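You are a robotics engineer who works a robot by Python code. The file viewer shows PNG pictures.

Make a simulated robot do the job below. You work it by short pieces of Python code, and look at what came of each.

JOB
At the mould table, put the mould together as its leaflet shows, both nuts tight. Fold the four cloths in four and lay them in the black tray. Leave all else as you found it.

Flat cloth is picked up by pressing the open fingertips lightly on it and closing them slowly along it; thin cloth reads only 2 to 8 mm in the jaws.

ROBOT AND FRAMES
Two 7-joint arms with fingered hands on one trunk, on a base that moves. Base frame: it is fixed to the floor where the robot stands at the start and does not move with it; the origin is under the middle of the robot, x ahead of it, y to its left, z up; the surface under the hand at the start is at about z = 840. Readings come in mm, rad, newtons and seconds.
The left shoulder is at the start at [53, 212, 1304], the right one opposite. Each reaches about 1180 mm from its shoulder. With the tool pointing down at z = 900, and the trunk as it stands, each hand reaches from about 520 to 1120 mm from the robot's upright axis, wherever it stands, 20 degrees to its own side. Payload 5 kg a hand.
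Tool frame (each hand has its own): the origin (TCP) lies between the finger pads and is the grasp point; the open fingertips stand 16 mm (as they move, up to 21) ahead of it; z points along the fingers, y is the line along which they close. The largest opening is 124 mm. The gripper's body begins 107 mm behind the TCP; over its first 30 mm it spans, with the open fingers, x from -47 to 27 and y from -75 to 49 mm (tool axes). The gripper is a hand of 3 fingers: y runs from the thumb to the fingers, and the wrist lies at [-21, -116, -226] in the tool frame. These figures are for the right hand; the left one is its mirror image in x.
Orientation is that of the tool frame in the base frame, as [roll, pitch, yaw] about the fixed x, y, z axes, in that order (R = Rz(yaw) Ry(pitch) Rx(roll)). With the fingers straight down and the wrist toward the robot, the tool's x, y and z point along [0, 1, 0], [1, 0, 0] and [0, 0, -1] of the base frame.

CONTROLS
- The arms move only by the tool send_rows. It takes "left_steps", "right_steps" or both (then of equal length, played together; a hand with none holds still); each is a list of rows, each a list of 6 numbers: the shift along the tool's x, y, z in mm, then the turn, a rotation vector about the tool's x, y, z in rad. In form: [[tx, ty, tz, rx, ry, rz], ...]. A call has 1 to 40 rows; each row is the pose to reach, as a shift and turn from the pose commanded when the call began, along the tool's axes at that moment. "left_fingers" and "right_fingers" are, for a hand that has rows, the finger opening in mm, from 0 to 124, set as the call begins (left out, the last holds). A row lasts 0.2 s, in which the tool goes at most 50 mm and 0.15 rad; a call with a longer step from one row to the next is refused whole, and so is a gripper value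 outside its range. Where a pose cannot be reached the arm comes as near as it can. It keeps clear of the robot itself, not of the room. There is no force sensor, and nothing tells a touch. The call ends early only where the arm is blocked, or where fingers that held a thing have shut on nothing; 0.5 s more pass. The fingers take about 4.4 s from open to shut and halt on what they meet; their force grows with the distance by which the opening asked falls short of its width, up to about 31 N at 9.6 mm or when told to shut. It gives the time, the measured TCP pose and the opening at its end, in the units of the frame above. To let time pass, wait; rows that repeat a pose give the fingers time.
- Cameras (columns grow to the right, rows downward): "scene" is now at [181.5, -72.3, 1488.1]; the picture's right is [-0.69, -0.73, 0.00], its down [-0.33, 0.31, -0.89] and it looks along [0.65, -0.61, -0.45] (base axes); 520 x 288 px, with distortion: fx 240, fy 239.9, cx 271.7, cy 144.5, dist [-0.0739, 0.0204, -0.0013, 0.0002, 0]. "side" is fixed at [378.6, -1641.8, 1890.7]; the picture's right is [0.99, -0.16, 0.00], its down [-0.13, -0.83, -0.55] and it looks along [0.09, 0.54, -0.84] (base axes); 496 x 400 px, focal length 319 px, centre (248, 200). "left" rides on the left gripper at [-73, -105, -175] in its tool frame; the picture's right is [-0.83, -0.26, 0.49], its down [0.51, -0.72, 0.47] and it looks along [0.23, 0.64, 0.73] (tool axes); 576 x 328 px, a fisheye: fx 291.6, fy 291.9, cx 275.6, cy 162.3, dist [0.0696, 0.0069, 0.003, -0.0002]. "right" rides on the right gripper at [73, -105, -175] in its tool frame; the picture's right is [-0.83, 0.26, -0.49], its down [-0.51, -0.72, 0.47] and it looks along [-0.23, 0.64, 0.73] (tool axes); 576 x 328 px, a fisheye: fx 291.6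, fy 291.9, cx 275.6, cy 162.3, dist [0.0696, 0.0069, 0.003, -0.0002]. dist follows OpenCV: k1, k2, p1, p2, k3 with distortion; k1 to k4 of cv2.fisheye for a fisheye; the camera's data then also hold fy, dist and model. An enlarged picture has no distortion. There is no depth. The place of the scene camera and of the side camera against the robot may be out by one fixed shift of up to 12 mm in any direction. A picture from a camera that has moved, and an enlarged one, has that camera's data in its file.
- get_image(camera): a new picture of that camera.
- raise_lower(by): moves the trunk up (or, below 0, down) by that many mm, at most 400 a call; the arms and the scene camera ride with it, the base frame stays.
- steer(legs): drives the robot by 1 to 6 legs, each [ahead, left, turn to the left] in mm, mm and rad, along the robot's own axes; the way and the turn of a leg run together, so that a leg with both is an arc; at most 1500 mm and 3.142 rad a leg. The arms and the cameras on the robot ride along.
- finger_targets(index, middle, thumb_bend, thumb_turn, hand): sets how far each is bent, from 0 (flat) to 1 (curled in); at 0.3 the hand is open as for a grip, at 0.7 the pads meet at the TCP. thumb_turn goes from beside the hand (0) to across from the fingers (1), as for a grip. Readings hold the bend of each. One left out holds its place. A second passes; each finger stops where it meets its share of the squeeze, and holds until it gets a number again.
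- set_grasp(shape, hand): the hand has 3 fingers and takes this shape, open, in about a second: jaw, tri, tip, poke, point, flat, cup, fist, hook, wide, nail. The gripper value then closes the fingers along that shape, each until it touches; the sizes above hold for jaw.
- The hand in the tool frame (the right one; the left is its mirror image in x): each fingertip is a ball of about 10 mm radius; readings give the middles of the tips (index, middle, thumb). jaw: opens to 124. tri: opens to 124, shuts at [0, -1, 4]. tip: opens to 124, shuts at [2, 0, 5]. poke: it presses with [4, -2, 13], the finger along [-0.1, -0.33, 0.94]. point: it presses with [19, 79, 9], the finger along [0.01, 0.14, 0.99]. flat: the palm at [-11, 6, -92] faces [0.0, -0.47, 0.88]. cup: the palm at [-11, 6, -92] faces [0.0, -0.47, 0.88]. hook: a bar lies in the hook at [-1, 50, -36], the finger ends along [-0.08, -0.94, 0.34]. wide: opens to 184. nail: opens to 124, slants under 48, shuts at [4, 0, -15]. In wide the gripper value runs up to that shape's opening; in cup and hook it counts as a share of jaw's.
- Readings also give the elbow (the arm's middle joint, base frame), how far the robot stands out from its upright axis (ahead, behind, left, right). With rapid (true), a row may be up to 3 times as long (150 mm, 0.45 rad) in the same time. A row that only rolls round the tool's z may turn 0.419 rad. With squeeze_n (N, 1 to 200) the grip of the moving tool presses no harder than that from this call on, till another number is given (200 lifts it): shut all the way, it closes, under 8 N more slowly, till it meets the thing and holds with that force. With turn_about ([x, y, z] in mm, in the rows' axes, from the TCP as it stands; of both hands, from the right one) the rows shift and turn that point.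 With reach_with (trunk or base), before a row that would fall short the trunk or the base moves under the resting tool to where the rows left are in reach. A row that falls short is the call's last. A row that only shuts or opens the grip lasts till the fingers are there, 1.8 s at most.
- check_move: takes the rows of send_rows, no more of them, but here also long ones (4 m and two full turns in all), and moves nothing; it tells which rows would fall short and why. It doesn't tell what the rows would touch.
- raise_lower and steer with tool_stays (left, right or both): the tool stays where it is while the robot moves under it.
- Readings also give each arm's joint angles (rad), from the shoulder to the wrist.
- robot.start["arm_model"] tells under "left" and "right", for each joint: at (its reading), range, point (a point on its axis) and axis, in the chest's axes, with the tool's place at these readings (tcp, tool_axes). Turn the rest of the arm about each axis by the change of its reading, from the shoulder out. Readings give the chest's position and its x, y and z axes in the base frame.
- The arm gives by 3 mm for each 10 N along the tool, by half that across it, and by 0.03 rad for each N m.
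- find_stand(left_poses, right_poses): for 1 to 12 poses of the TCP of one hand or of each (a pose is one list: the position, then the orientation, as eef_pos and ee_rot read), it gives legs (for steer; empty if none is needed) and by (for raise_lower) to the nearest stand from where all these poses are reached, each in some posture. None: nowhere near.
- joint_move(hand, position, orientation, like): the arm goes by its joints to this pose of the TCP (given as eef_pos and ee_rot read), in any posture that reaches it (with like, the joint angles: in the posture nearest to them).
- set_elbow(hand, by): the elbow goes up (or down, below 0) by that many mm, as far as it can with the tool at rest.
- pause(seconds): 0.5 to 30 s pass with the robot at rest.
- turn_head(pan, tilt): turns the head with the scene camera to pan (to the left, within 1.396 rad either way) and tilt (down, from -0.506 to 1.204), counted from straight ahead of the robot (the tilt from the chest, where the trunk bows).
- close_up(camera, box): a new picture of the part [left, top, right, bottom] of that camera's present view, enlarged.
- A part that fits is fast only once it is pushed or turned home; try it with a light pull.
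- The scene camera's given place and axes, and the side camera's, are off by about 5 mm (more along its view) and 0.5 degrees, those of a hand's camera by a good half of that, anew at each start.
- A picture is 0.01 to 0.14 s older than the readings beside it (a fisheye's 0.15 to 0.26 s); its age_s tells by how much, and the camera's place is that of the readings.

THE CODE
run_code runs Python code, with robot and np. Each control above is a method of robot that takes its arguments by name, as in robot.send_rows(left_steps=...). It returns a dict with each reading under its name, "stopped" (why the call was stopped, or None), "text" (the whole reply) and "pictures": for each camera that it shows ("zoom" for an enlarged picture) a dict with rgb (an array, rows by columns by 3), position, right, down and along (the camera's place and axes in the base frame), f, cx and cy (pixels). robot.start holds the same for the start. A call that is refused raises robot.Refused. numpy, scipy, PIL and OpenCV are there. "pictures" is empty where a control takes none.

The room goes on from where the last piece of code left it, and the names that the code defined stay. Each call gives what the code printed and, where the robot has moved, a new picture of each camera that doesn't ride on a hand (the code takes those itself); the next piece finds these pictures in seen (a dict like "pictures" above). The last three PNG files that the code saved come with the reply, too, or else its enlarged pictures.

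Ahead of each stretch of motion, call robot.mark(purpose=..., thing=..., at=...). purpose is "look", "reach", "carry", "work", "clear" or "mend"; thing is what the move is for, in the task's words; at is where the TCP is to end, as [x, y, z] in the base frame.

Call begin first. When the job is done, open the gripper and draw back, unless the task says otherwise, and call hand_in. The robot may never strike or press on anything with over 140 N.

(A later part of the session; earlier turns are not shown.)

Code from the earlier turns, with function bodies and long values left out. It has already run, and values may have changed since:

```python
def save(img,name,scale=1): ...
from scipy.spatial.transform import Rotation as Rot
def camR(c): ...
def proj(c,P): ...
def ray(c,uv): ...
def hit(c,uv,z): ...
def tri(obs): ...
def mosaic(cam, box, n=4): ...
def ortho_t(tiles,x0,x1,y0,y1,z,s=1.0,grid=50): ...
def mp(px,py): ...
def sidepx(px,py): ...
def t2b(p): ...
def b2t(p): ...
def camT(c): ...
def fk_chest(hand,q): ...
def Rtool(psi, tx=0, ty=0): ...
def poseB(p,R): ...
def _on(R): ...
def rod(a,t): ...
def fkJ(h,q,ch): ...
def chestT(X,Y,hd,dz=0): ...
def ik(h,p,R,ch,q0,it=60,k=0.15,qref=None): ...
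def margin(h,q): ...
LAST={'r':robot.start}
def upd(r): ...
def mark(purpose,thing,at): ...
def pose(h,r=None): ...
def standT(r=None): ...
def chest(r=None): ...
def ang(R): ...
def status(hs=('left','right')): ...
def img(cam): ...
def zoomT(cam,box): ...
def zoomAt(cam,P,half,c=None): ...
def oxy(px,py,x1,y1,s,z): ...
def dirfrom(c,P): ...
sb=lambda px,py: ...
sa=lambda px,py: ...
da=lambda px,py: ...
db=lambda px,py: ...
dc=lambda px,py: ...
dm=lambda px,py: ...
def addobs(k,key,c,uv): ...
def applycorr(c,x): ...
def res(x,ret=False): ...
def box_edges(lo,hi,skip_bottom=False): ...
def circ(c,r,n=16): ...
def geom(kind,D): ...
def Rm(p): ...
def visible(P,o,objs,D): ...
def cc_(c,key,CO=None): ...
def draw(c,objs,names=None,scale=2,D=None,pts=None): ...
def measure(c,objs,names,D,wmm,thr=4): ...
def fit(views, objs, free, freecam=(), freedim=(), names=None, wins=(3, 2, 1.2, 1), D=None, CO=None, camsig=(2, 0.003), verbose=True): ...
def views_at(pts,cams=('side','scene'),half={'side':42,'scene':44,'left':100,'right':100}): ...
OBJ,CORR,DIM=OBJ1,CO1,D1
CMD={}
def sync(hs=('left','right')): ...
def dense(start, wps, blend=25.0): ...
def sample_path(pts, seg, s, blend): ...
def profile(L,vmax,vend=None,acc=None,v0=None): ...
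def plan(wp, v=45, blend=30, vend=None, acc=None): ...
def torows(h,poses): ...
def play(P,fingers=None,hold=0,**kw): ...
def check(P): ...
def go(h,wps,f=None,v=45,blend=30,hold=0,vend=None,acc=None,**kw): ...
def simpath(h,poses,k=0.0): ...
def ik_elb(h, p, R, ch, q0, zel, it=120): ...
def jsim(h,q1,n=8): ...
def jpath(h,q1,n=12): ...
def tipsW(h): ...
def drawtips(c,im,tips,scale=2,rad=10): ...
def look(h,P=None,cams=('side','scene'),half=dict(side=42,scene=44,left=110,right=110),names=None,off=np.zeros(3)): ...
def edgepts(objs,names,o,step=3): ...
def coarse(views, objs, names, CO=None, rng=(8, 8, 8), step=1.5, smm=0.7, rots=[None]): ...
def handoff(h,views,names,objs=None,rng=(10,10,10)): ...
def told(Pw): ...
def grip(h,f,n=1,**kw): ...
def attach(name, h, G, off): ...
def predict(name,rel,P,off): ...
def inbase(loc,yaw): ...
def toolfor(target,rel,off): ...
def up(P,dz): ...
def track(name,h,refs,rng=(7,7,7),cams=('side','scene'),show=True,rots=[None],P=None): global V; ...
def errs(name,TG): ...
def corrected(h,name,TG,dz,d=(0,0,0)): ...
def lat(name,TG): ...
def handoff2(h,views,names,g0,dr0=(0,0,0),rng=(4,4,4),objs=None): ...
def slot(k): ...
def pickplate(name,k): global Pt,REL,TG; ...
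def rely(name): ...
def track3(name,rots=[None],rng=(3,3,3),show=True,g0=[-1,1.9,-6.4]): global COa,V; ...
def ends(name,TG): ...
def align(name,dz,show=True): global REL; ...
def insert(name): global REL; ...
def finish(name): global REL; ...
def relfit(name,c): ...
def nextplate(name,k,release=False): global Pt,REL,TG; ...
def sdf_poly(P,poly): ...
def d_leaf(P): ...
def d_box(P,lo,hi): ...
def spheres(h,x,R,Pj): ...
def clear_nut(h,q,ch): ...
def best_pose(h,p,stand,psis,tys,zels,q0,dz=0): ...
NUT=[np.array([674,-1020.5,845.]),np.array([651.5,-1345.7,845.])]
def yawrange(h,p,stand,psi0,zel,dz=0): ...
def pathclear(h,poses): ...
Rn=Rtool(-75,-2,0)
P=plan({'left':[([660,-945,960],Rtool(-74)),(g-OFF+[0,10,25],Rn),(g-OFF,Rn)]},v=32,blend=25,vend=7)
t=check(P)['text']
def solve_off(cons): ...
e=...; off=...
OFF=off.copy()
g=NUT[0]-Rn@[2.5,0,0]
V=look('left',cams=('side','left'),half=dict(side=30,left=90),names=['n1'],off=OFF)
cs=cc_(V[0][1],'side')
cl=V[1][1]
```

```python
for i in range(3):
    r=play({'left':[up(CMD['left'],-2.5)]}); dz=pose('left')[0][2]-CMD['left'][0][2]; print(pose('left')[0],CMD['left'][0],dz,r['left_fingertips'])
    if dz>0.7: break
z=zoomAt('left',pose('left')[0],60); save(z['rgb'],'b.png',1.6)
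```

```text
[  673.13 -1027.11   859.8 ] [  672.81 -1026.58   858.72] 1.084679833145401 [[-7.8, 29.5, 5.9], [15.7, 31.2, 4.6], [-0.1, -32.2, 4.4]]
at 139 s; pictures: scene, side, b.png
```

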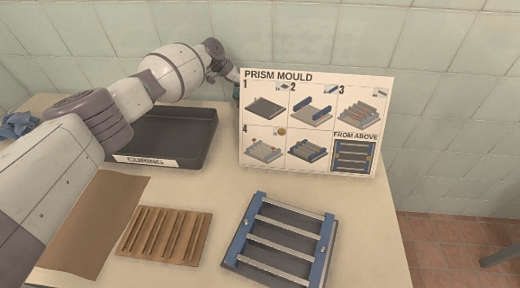

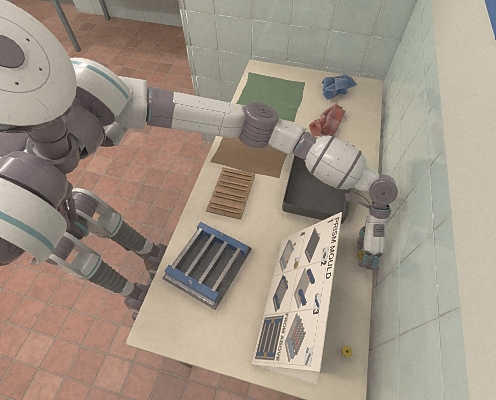

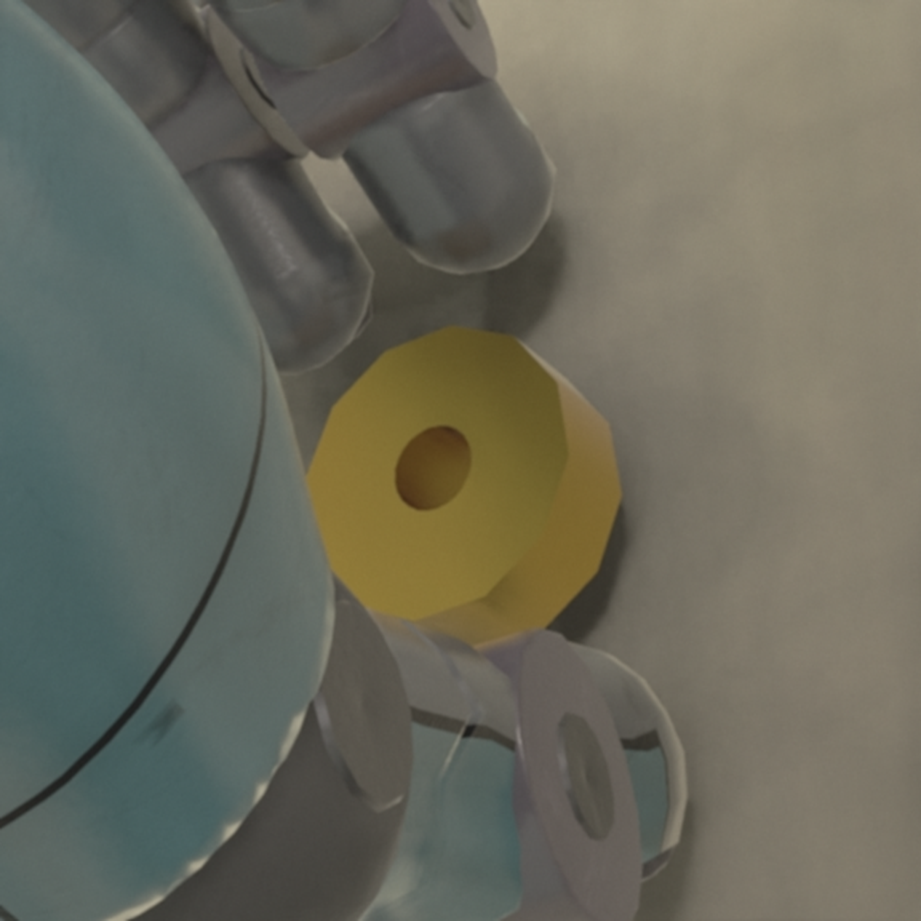

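```python
r=grip('left',0,squeeze_n=14)
G0=pose('left')
mark('carry','first nut',[186,-1096,935])
r=go('left',[up(CMD['left'],40)],v=10,acc=5); print(r['left_opening'],r['left_fingertips'])
z=zoomAt('left',pose('left')[0],60); save(z['rgb'],'b.png',1.6)
zs=zoomAt('side',pose('left')[0]+OFF,22); save(zs['rgb'],'a.png',1.6)
```

```text
opening 15.8 [[-8.9, 17.3, 5.9], [15.9, 19.1, 4.1], [0.1, -21.1, 4.0]]
15.5 [[-8.9, 17.3, 5.9], [14.5, 19.1, 4.8], [0.1, -21.1, 4.0]]
at 142 s; pictures: scene, side, b.png, a.png
```

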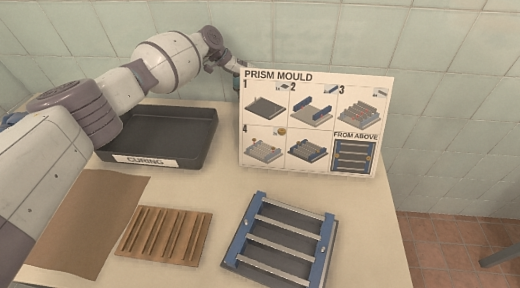

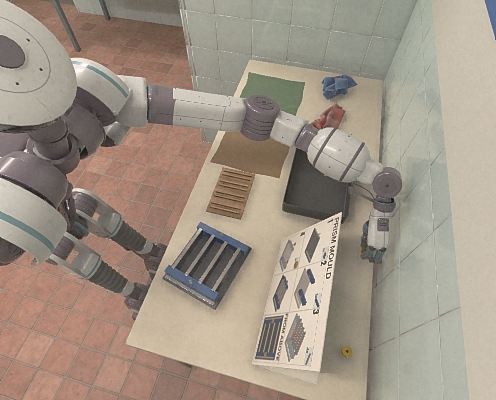

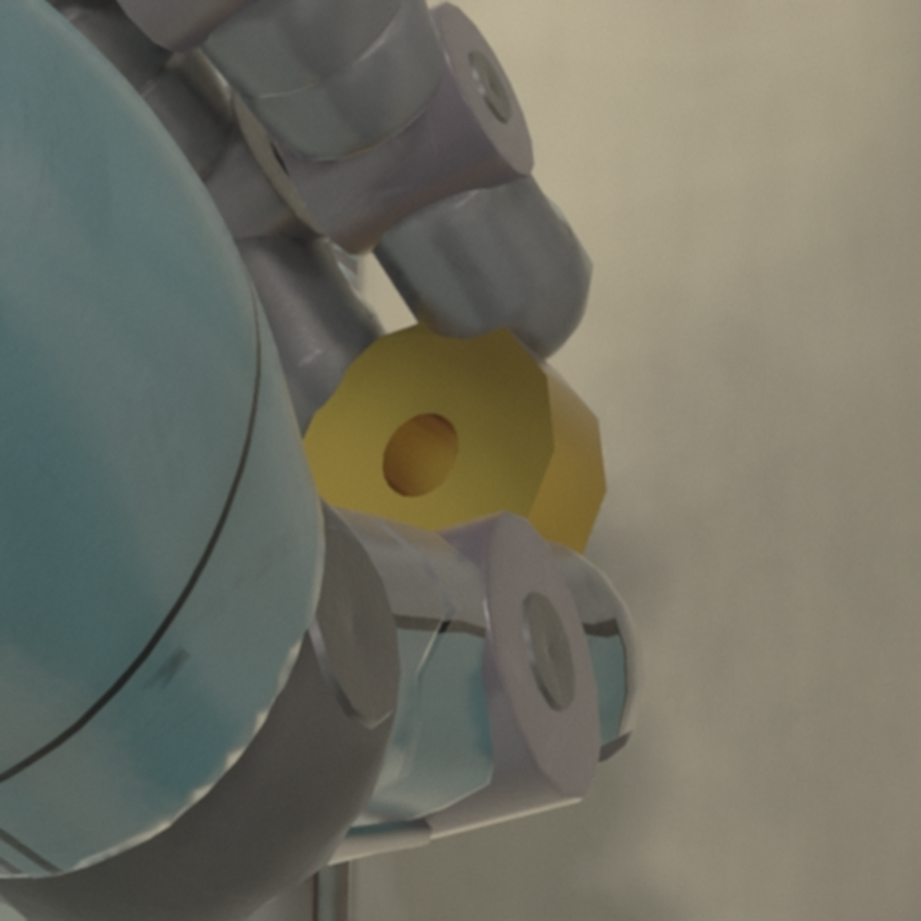

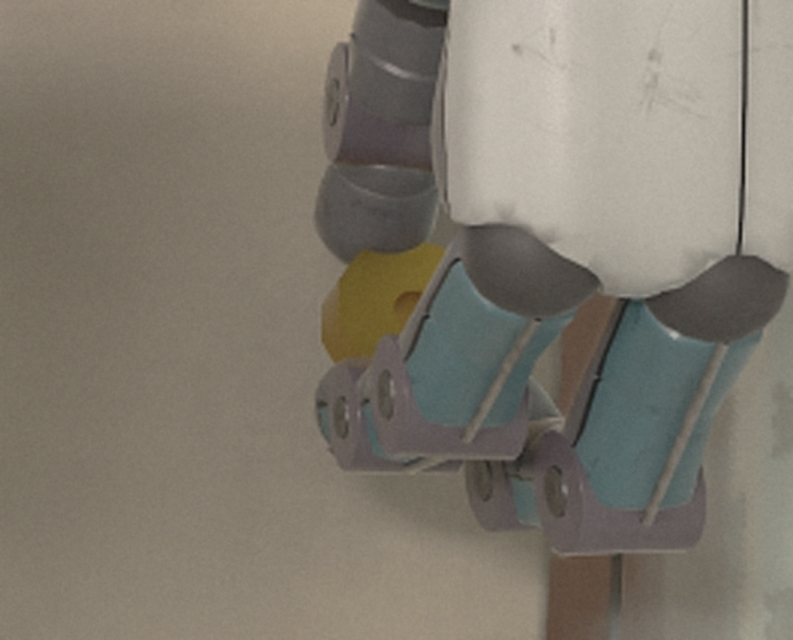

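```python
REL=attach('n1','left',G0,OFF); print(REL[0])
SL=OBJ['base'][1][:3]+Rm(OBJ['base'][1])@[0,95,0]; SR=OBJ['base'][1][:3]+Rm(OBJ['base'][1])@[0,-95,0]; print(SL,SR)
def nutpose(S,ztop,psi,off,rel=None,tilt=-2):
    R=Rtool(psi,tilt,0); return (np.array([S[0],S[1],ztop])-off-R@(REL[0] if rel is None else rel),R)
OFFM=np.array([-1.5,2.2,-7.])
for psi0 in(-90,-75,-60):
    W=[([655,-940,965],Rtool(-75,-2)),([520,-915,985],Rtool(-78,-2)),([290,-1020,975],Rtool(psi0,-2)),nutpose(SL,945,psi0,OFFM),nutpose(SL,927,psi0,OFFM)]
    P=plan({'left':W},v=42,blend=30,vend=6)
    P2={'left':P['left']+[nutpose(SL,915,a,OFFM) for a in np.arange(psi0,psi0-250,-12)]}
    print(psi0,pathclear('left',P['left']),check(P2)['text'].split('\n')[0],len(P['left']),len(P2['left']))
```

```text
[2.76 0.25 0.09]
[  186.54 -1095.62   850.88] [  139.48 -1279.7    850.88]
-90 ([77, 71, 79, 79, 52, 38, 36, 22, 22, 44, 76, 107, 128, 155, 186, 209, 213, 210], np.float64(7.426161231036728e-13), array([  32., -568., 1191.])) left hand would fall short: row 38, 39 (row 38: joint 3, 7 at its end (1 is at the shoulder); short by 2.0 mm and 0.157 rad; the last pose is in reach with the trunk moved by 50.0 mm; with reach_with the robot looks for a place from which the rows are in reach) 18 39
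-75 ([77, 71, 79, 79, 52, 38, 36, 23, 20, 40, 69, 101, 130, 156, 181, 200, 204, 201], np.float64(8.174681595214571e-13), array([  18., -561., 1195.])) left hand would fall short: row 39 (row 39: joint 3, 7 at its end (1 is at the shoulder); short by 2.0 mm and 0.105 rad; another posture of the arm reaches the last pose; with reach_with the robot looks for a place from which the rows are in reach) 18 39
-60 ([77, 71, 79, 79, 52, 38, 36, 23, 19, 36, 64, 93, 122, 148, 172, 191, 195, 192], np.float64(8.549112779877439e-13), array([  13., -559., 1190.])) every row is in reach 18 39
at 142 s; pictures: scene, side
```

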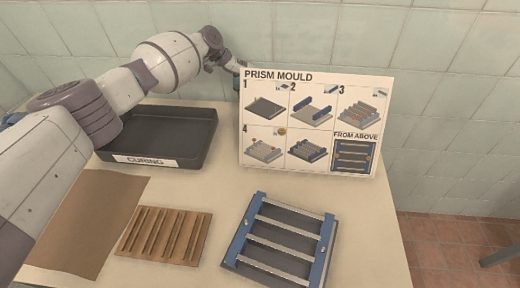

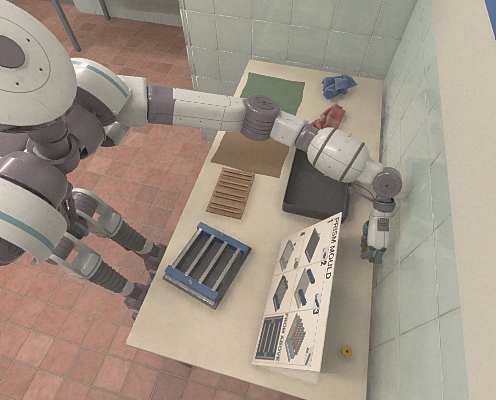

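```python
psi0=-62
W=[([655,-930,965],Rtool(-75,-2)),([520,-890,985],Rtool(-75,-2)),([330,-960,980],Rtool(-68,-2)),nutpose(SL,950,psi0,OFFM),nutpose(SL,927,psi0,OFFM)]
P=plan({'left':W},v=42,blend=30,vend=6); print(pathclear('left',P['left'])[0]); t=check(P)['text']; assert 'every row' in t
mark('carry','first nut',W[-1][0]); r=play(P)
r=upd(robot.turn_head(pan=0.1,tilt=1.1)); status(['left']); print(r['left_fingertips'])
def nutviews(h,S,z=915):
    P=np.array([S[0],S[1],z])
    return [('side',zoomAt('side',P,20,cc_(img('side'),'side'))),('scene',zoomAt('scene',P,30,cc_(img('scene'),'scene'))),(h,zoomAt(h,P-OFFM,65))]
V=nutviews('left',SL); OBJ['n1'][1]=predict('n1',REL,pose('left'),OFFM)
for i,(k,c) in enumerate(V): save(draw(cc_(c,k) if k!='left' else c,OBJ,names=None if k!='left' else []),'abc'[i]+'.png')
```

```text
[77, 69, 77, 84, 70, 60, 63, 57, 47, 51, 69, 93, 114, 136, 159, 181, 196, 196, 193]
t 147.2 stand [ -242.67 -1193.09     0.28] chest [ -207.35 -1191.01  1311.  ]
left [  185.35 -1099.23   933.9 ] [-61.87  -2.1    0.  ] open 16.1 jaw q [ 1.39  1.14 -1.43  2.48  0.94 -0.87  0.33] elb [  10. -559. 1187.]
[[-8.3, 16.8, 6.5], [15.8, 19.2, 3.9], [0.1, -21.1, 4.0]]
at 147 s; pictures: scene, side, a.png, b.png, c.png
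```

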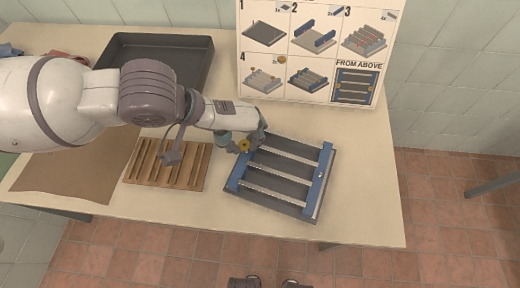

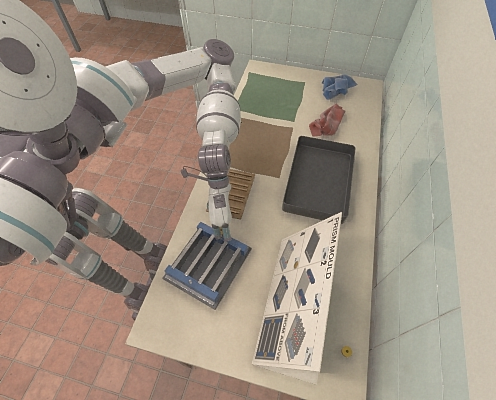

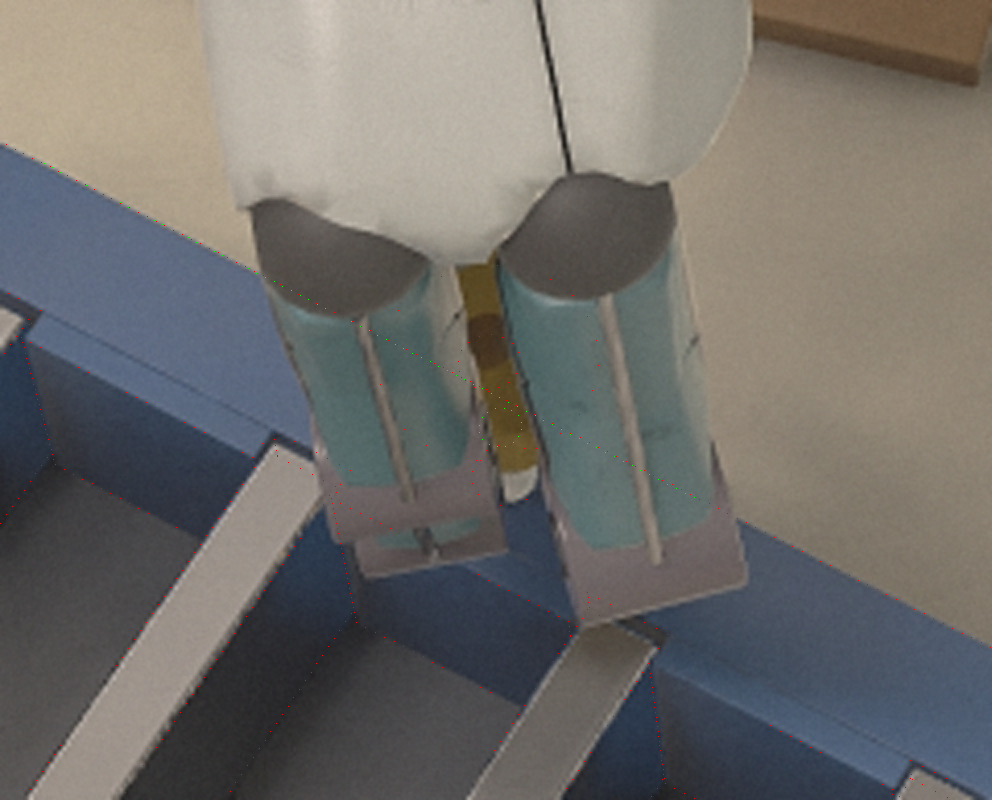

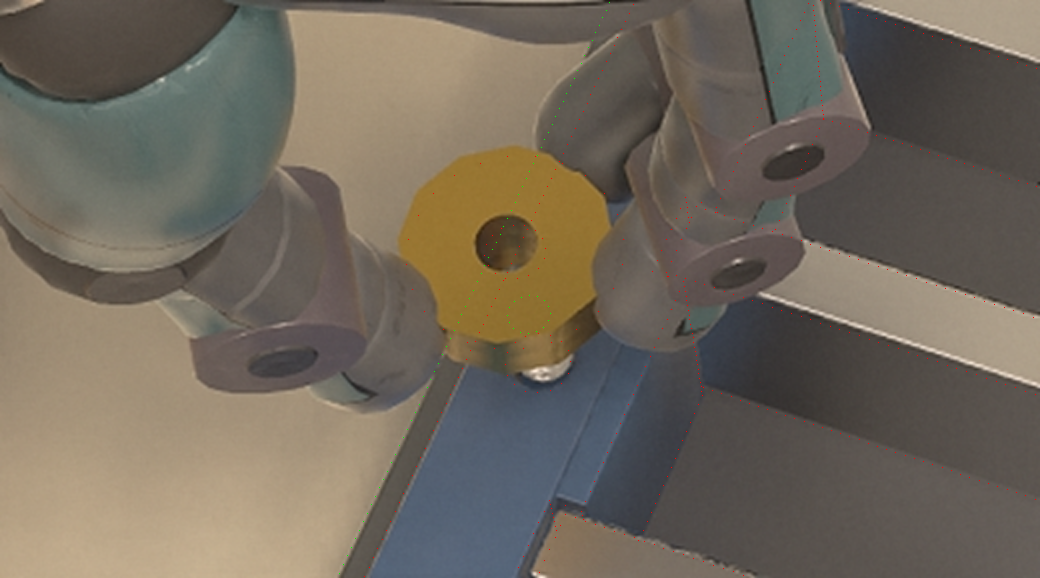

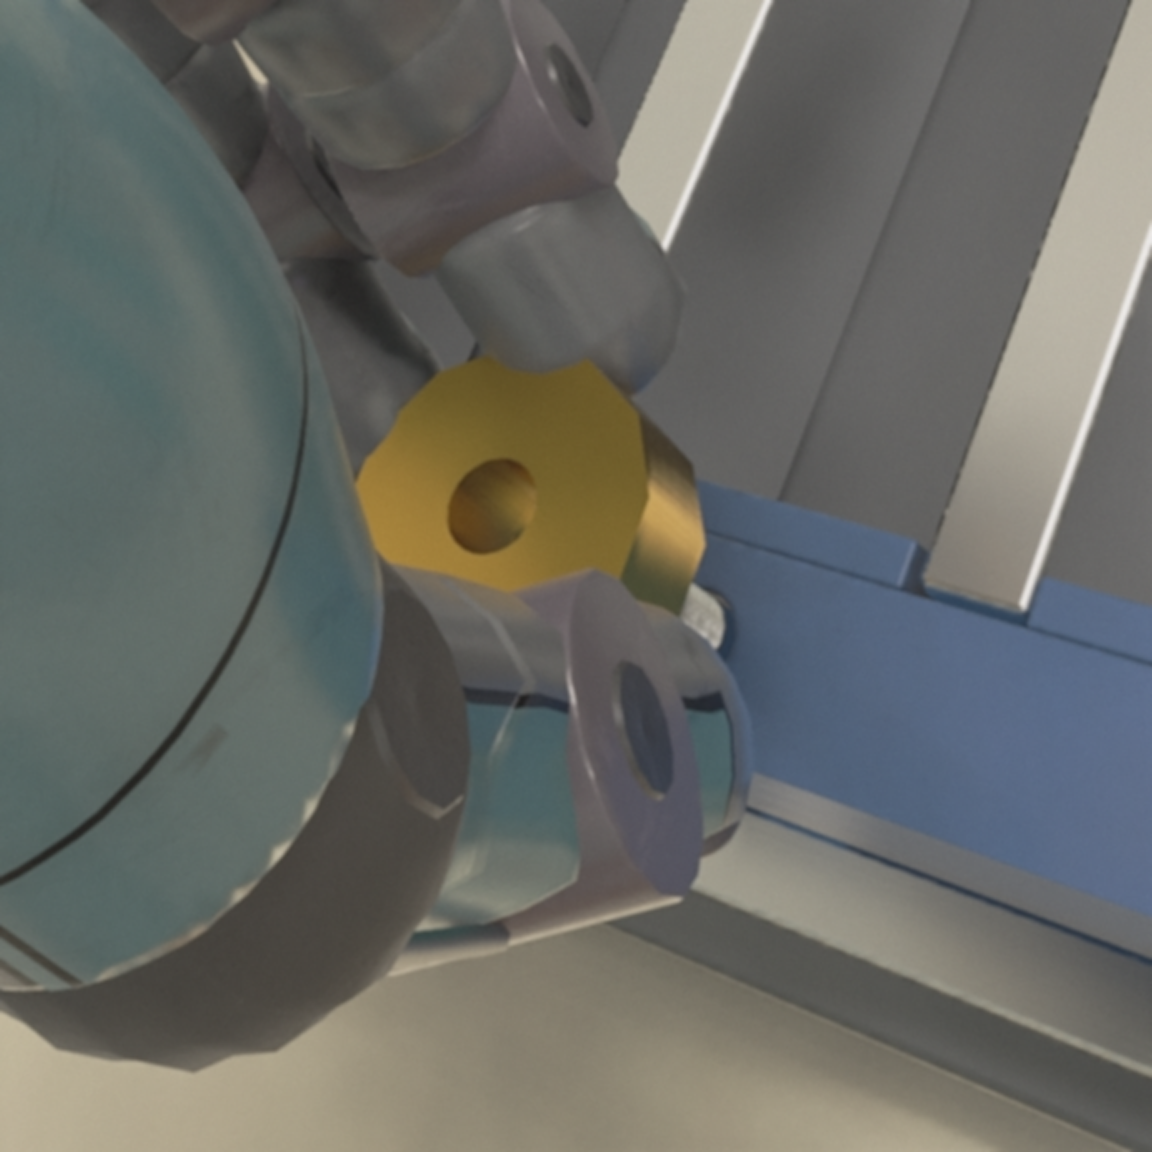

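```python
_geom0=geom
def geom(kind,D):
    if kind=='nut':
        a=np.radians(np.arange(13)*30.); P=np.c_[D['nr']*np.cos(a),D['nr']*np.sin(a),0*a]; E=[]
        for i in range(12): E+=[(P[i],P[i+1]),(P[i]-[0,0,D['nh']],P[i+1]-[0,0,D['nh']]),(P[i],P[i]-[0,0,D['nh']])]
        return E+circ((0,0,0),D['nq']),[]
    return _geom0(kind,D)
DIM.update(nr=15.,nh=12.,nq=4.3)
_vis0=visible
def visible(P,o,objs,D):
    vis=_vis0(P,o,objs,D)
    for n,(k,p) in objs.items():
        if k!='nut': continue
        R=Rm(p); a=(P-p[:3])@R; d=(o-p[:3])@R-a
        an=np.radians(np.arange(12)*30+15.); N=np.vstack([np.c_[np.cos(an),np.sin(an),0*an],[0,0,1],[0,0,-1]]); c=np.r_[[D['nr']*np.cos(np.radians(15))-.12]*12,-.12,D['nh']-.12]
        num=c[None]-a@N.T; den=d@N.T; den[np.abs(den)<1e-9]=1e-9; t=num/den
        tn=np.where(den<0,t,-1e9).max(1); tf=np.where(den>0,t,1e9).min(1); vis&=~((tn<tf)&(tf>0)&(tn<1))
    return vis
MN=['base','b1','b2','p1','p2','p3','p4']
for k,n in enumerate(['p1','p2','p3','p4']): OBJ[n][1][4:]=0; OBJ[n][1][2]=889.9
def register(h,S,g0):
    Pm=OBJ['base'][1][:3]*.4+np.array(S)*.6+[0,0,35]
    Vs=[('scene',zoomAt('scene',Pm,60,cc_(img('scene'),'scene')))]
    CO={k:v.copy() for k,v in CORR.items()}; s,g,_=coarse(Vs,OBJ,MN,CO,(4,4,0),step=1); CO['scene'][:3]+=camR(Vs[0][1]).T@(-g)
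    _,CO,_=fit(Vs,OBJ,{},freecam=['scene'],names=MN,wins=(1.5,1,.8),camsig=(1.5,.002),CO=CO)
    c=img(h); VL=[(h,zoomAt(h,np.array([S[0],S[1],890])-g0,110,c)),(h,c)]
    off,dr,COl=handoff2(h,VL,MN,g0,[0,0,0],rng=(5,5,5)); CO[h]=COl[h]; print('off',off,dr,'scene',g)
    return CO,off,VL,Vs
def fitnut(n,h,S,CO,cams=(1,2),rots=True):
    s,g,ro=coarse([V[i] for i in cams],OBJ,[n],CO,(4,4,4),step=1,smm=.4,rots=[np.array([y,0,0]) for y in np.arange(-15,15,5.)]); OBJ[n][1][:3]+=g; OBJ[n][1][3:]+=ro
    ob,_,_=fit([V[i] for i in cams],OBJ,{n:[0,1,2,3,4,5]},names=[n],wins=(1.2,.8,.5),CO=CO); OBJ[n]=ob[n]; p=OBJ[n][1]; ax=Rm(p)[:,2]
    print(n,p,'bottom-stud',(p[:3]-12*ax-[S[0],S[1],907]).round(2),'tilt',np.degrees(ax[:2]).round(1))
    for i,(k,c) in enumerate(V): save(draw(cc_(c,k,CO),OBJ,scale=1.5),'abc'[i]+'.png')
CO,off,VL,Vs=register('left',SL,OFFM)
fitnut('n1','left',SL,CO)
```

```text
n 764 median 0.16 inl 0.89
score 10.55 [0. 0. 3.]
n 1661 median 0.25 inl 0.73
off [-2.04  2.93 -8.48] [0.2  0.25 0.25] scene [1. 0. 0.]
n 105 median 0.1 inl 0.97
n1 [  185.11 -1094.41   929.33     3.6     -3.26     1.12] bottom-stud [-0.76  1.5  10.36] tilt [-3.2 -1.3]
at 147 s; pictures: a.png, b.png, c.png
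```

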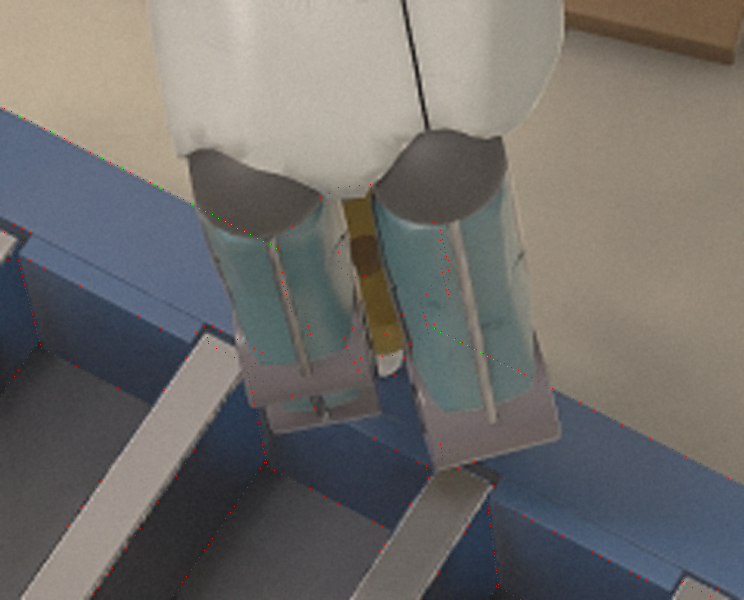

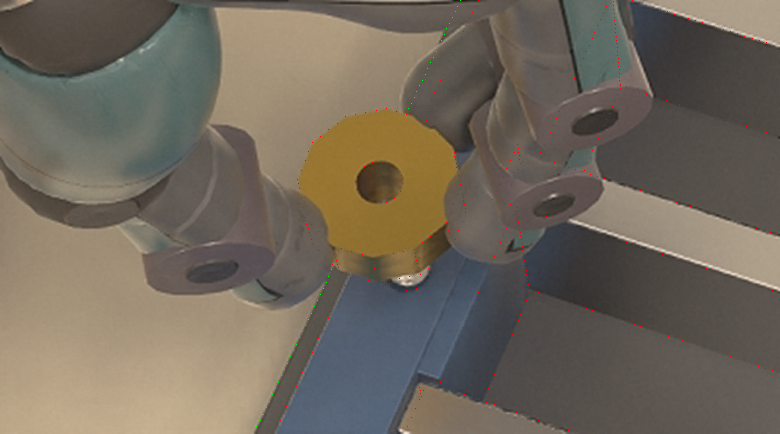

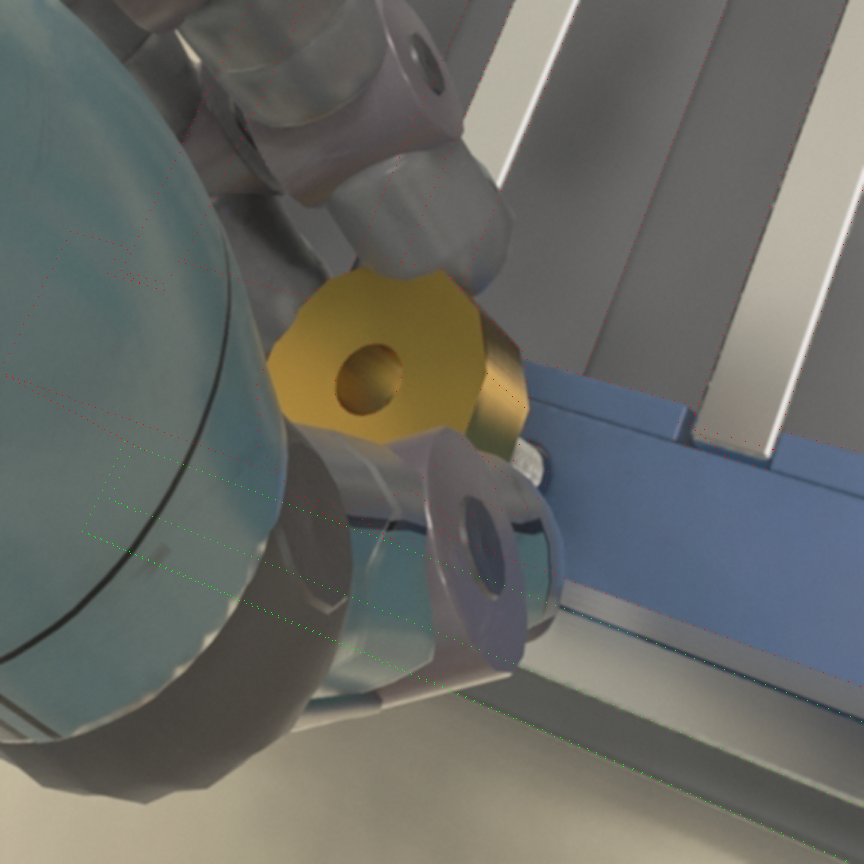

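```python
Pn_,e=tri([(cc_(V[0][1],'side',CO),(487/2,340/2)),(cc_(V[1][1],'scene',CO),(507/2,243/2)),(cc_(V[2][1],'left',CO),(492/2,506/2))]); print(Pn_,e,Pn_-[SL[0],SL[1],919])
OBJ['n1'][1][:3]=Pn_
ob,_,_=fit(V[1:],OBJ,{'n1':[3,4,5]},names=['n1'],wins=(1.2,.8,.5),CO=CO); OBJ['n1']=ob['n1']; print(OBJ['n1'][1],np.degrees(Rm(OBJ['n1'][1])[:2,2]))
print('rel',pose('left')[1].T@(Pn_-off-pose('left')[0]))
```

```text
[  185.5  -1094.33   928.75] [0.55 0.29 0.27] [-1.04  1.29  9.75]
n 102 median 0.1 inl 0.99
[  185.5  -1094.33   928.75     5.41    -3.12    -0.53] [-3.15  0.23]
rel [ 2.86 -0.58 -3.35]
at 147 s; pictures: none, as the robot has not moved
```

```python
def rot_between(a,b):
    v=np.cross(a,b); s=np.linalg.norm(v); return np.eye(3) if s<1e-9 else Rot.from_rotvec(v/s*np.arctan2(s,a@b)).as_matrix()
def nutcorr(h,n,S,ztop,off,k=1.):
    p=OBJ[n][1]; dR=Rot.from_rotvec(k*Rot.from_matrix(rot_between(Rm(p)[:,2],np.array([0,0,1.]))).as_rotvec()).as_matrix(); tcpw=pose(h)[0]+off
    new=np.array([S[0],S[1],ztop])+dR@(tcpw-p[:3]); return (CMD[h][0]+new-tcpw,dR@CMD[h][1])
REL=attach('n1','left',pose('left'),off); OFFM=off.copy()
Pa=nutcorr('left','n1',SL,921,off,.85); print(Pa[0]-CMD['left'][0],ang(Pa[1]))
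t=check({'left':[Pa]})['text']; print(t.split('\n')[0])
go('left',[Pa],v=5,acc=4); status(['left']); print(CMD['left'][0])
CO,off,VL,Vs=register('left',SL,OFFM); V=nutviews('left',SL); OBJ['n1'][1]=predict('n1',REL,pose('left'),off)
ob,_,_=fit(V,OBJ,{'n1':[0,1,3,4,5]},names=['n1'],wins=(1.5,.8,.5),CO=CO); OBJ['n1']=ob['n1']; p=OBJ['n1'][1]; ax=Rm(p)[:,2]
print(p,'bottom-stud',(p[:3]-12*ax-[SL[0],SL[1],907]).round(2),'tilt',np.degrees(ax[:2]).round(1))
for i,(k,c) in enumerate(V): save(draw(cc_(c,k,CO),OBJ,scale=1.5),'abc'[i]+'.png')
```

```text
[ 0.89 -1.28 -7.65] [-61.95  -0.57  -2.28]
every row is in reach
t 148.5 stand [ -242.67 -1193.09     0.28] chest [ -207.43 -1190.83  1311.  ]
left [  186.39 -1101.07   926.7 ] [-61.83  -1.01  -2.29] open 16.1 jaw q [ 1.39  1.12 -1.44  2.45  1.   -0.88  0.31] elb [  16. -563. 1184.]
[  186.37 -1100.18   926.43]
n 755 median 0.15 inl 0.9
score 10.0 [0. 0. 0.]
n 1569 median 0.26 inl 0.74
off [-2.21  2.78 -8.51] [0.23 0.3  0.22] scene [1. 0. 0.]
n 126 median 0.19 inl 0.98
[  185.97 -1095.98   921.42     6.17    -0.27     0.82] bottom-stud [-0.53 -0.18  2.42] tilt [-0.2 -0.8]
at 148 s; pictures: scene, side, a.png, b.png, c.png
```

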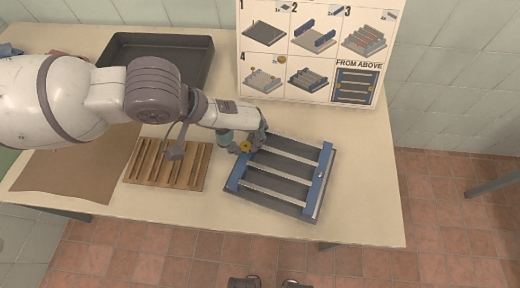

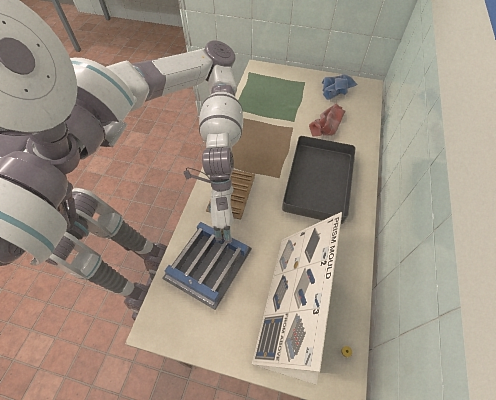

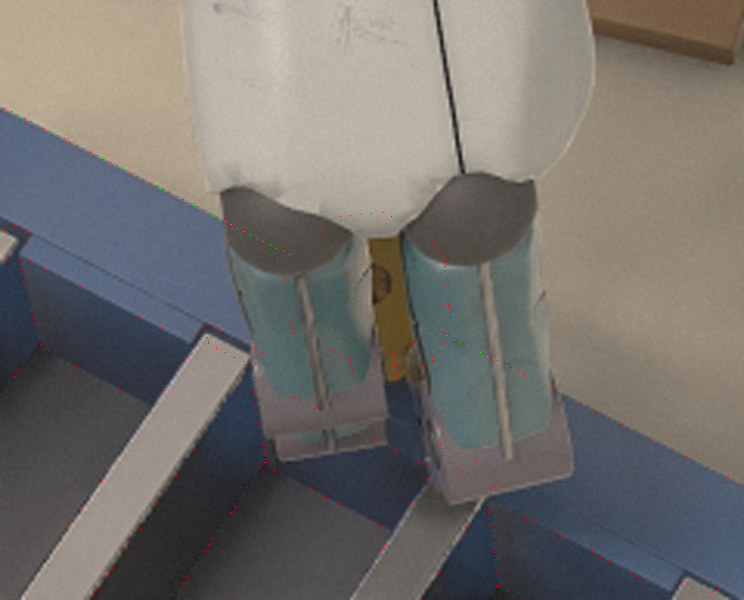

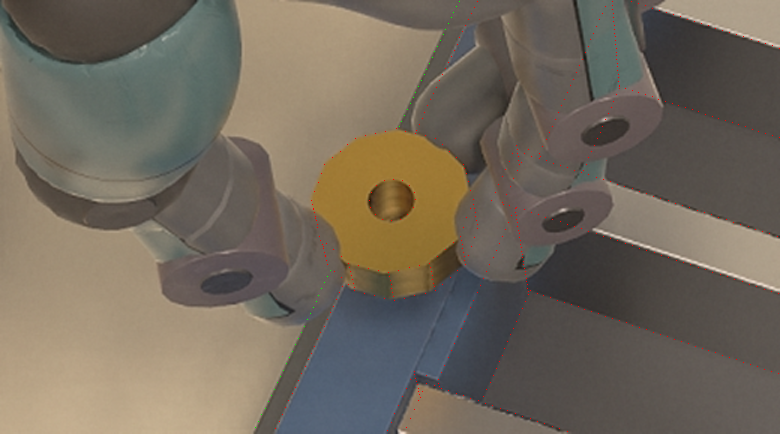

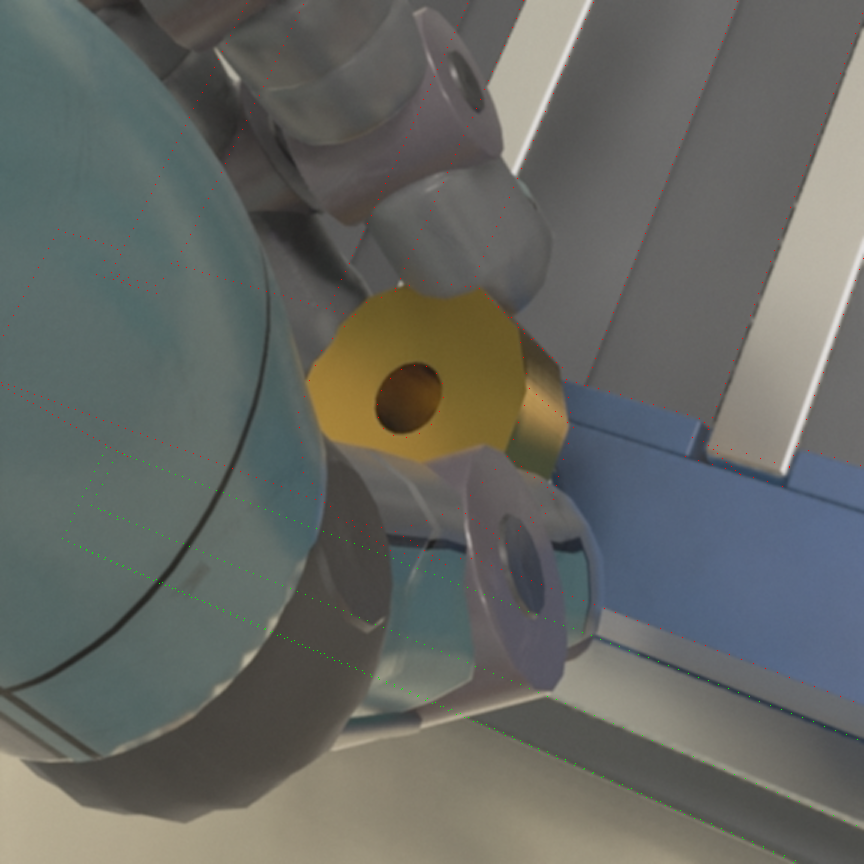

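```python
REL=attach('n1','left',pose('left'),off); OFFM=off.copy()
mark('work','first nut',CMD['left'][0]-[0,0,6])
Pa=(CMD['left'][0]+[0.3,0.1,-6],CMD['left'][1])
go('left',[Pa],v=2,acc=2); status(['left']); print(CMD['left'][0],LAST['r']['left_fingertips'])
def nutstate(n,h,S,free=[0,1,2,3,4,5],show=True,cams=None,yaw=False,rng=(2,2,4)):
    global V,CO,off
    CO,off,VL,Vs=register(h,S,OFFM); V=nutviews(h,S,OBJ[n][1][2]-5); Vv=V if cams is None else [V[i] for i in cams]
    s,g,ro=coarse(Vv,OBJ,[n],CO,rng,step=.7,smm=.4,rots=[np.array([y,0,0]) for y in np.arange(-15,15,3.)] if yaw else [None]); OBJ[n][1][:3]+=g
    if ro is not None: OBJ[n][1][3:]+=ro
    ob,_,_=fit(Vv,OBJ,{n:free},names=[n],wins=(1.2,.8,.5),CO=CO); OBJ[n]=ob[n]; p=OBJ[n][1]; ax=Rm(p)[:,2]
    print(n,p,'bottom-stud',(p[:3]-12*ax-[S[0],S[1],907]).round(2),'tilt',np.degrees(ax[:2]).round(1),'rel',pose(h)[1].T@(p[:3]-off-pose(h)[0]))
    if show:
        for i,(k,c) in enumerate(V): save(draw(cc_(c,k,CO),OBJ,names=[n],scale=1.5),'abc'[i]+'.png')
OBJ['n1'][1]=predict('n1',REL,pose('left'),off); nutstate('n1','left',SL)
```

```text
t 149.4 stand [ -242.67 -1193.09     0.28] chest [ -207.22 -1191.06  1311.  ]
left [  186.39 -1101.07   920.3 ] [-61.84  -0.89  -2.29] open 16.1 jaw q [ 1.38  1.12 -1.44  2.45  0.98 -0.87  0.31] elb [  15. -563. 1181.]
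[  186.67 -1100.08   920.43] [[-8.3, 16.8, 6.5], [15.8, 19.2, 3.9], [0.1, -21.1, 4.0]]
n 753 median 0.16 inl 0.89
score 10.13 [ 0.  0. -1.]
n 1558 median 0.25 inl 0.72
off [-2.24  3.18 -6.72] [0.18 0.26 0.23] scene [1. 0. 0.]
n 135 median 0.12 inl 0.99
n1 [  186.49 -1096.43   917.03     6.84    -0.72     1.04] bottom-stud [ 0.07 -0.57 -1.97] tilt [-0.6 -1.1] rel [ 2.61 -0.13 -3.56]
at 149 s; pictures: scene, side, a.png, b.png, c.png
```

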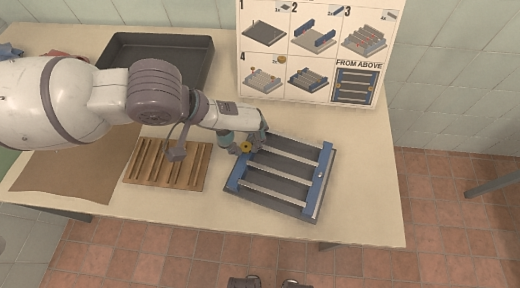

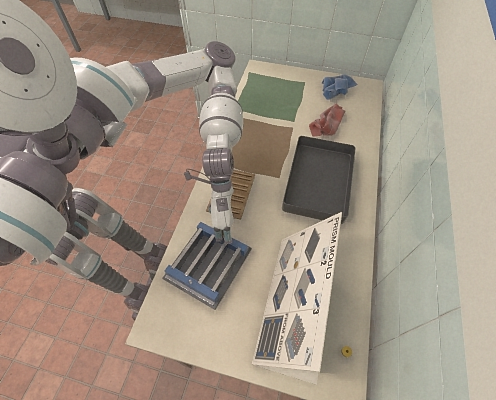

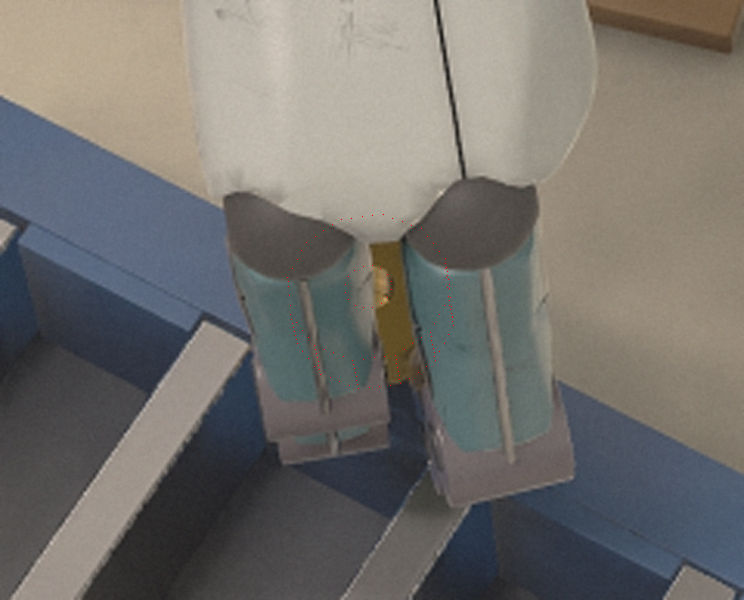

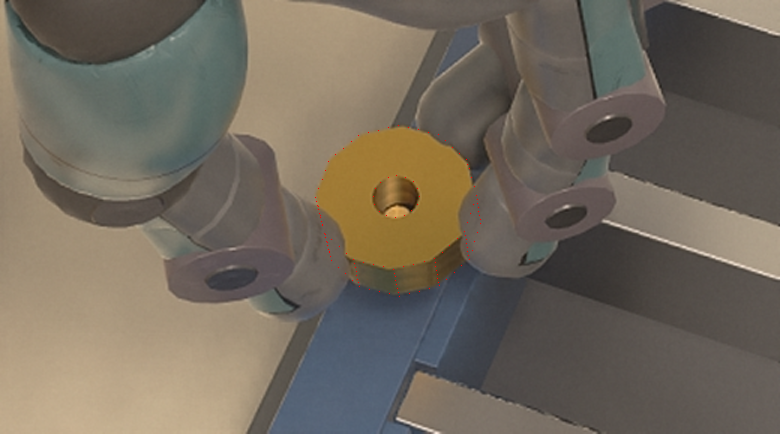

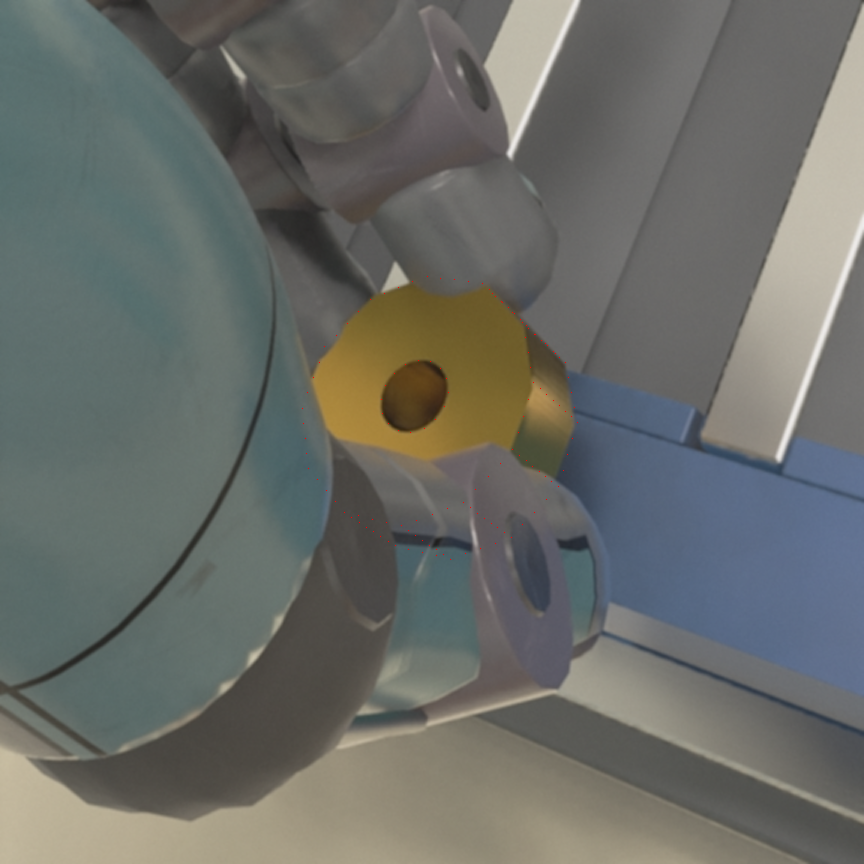

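```python
for i in range(3):
    r=play({'left':[up(CMD['left'],-1.5),up(CMD['left'],-3)]}); dz=pose('left')[0][2]-CMD['left'][0][2]; print(pose('left')[0],CMD['left'][0],round(dz,2),r['left_fingertips'])
    if dz>0.6: break
OBJ['n1'][1]=predict('n1',REL,pose('left'),OFFM); nutstate('n1','left',SL)
```

```text
[  186.49 -1100.81   917.7 ] [  186.67 -1100.08   917.43] 0.27 [[-8.3, 16.8, 6.5], [16.4, 18.3, 3.3], [0.4, -22.0, 2.9]]
[  186.38 -1101.29   917.1 ] [  186.67 -1100.08   914.43] 2.67 [[-8.4, 16.9, 5.2], [16.4, 18.3, 3.3], [0.4, -22.0, 2.9]]
n 740 median 0.15 inl 0.92
score 10.12 [0. 0. 1.]
n 1557 median 0.25 inl 0.74
off [-2.43  3.14 -8.31] [0.24 0.29 0.2 ] scene [1. 0. 0.]
n 128 median 0.14 inl 0.99
n1 [  185.97 -1095.63   913.53     5.59    -0.41     0.81] bottom-stud [-0.5   0.17 -5.47] tilt [-0.3 -0.9] rel [ 2.8  -1.22 -4.86]
at 151 s; pictures: scene, side, a.png, b.png, c.png
```

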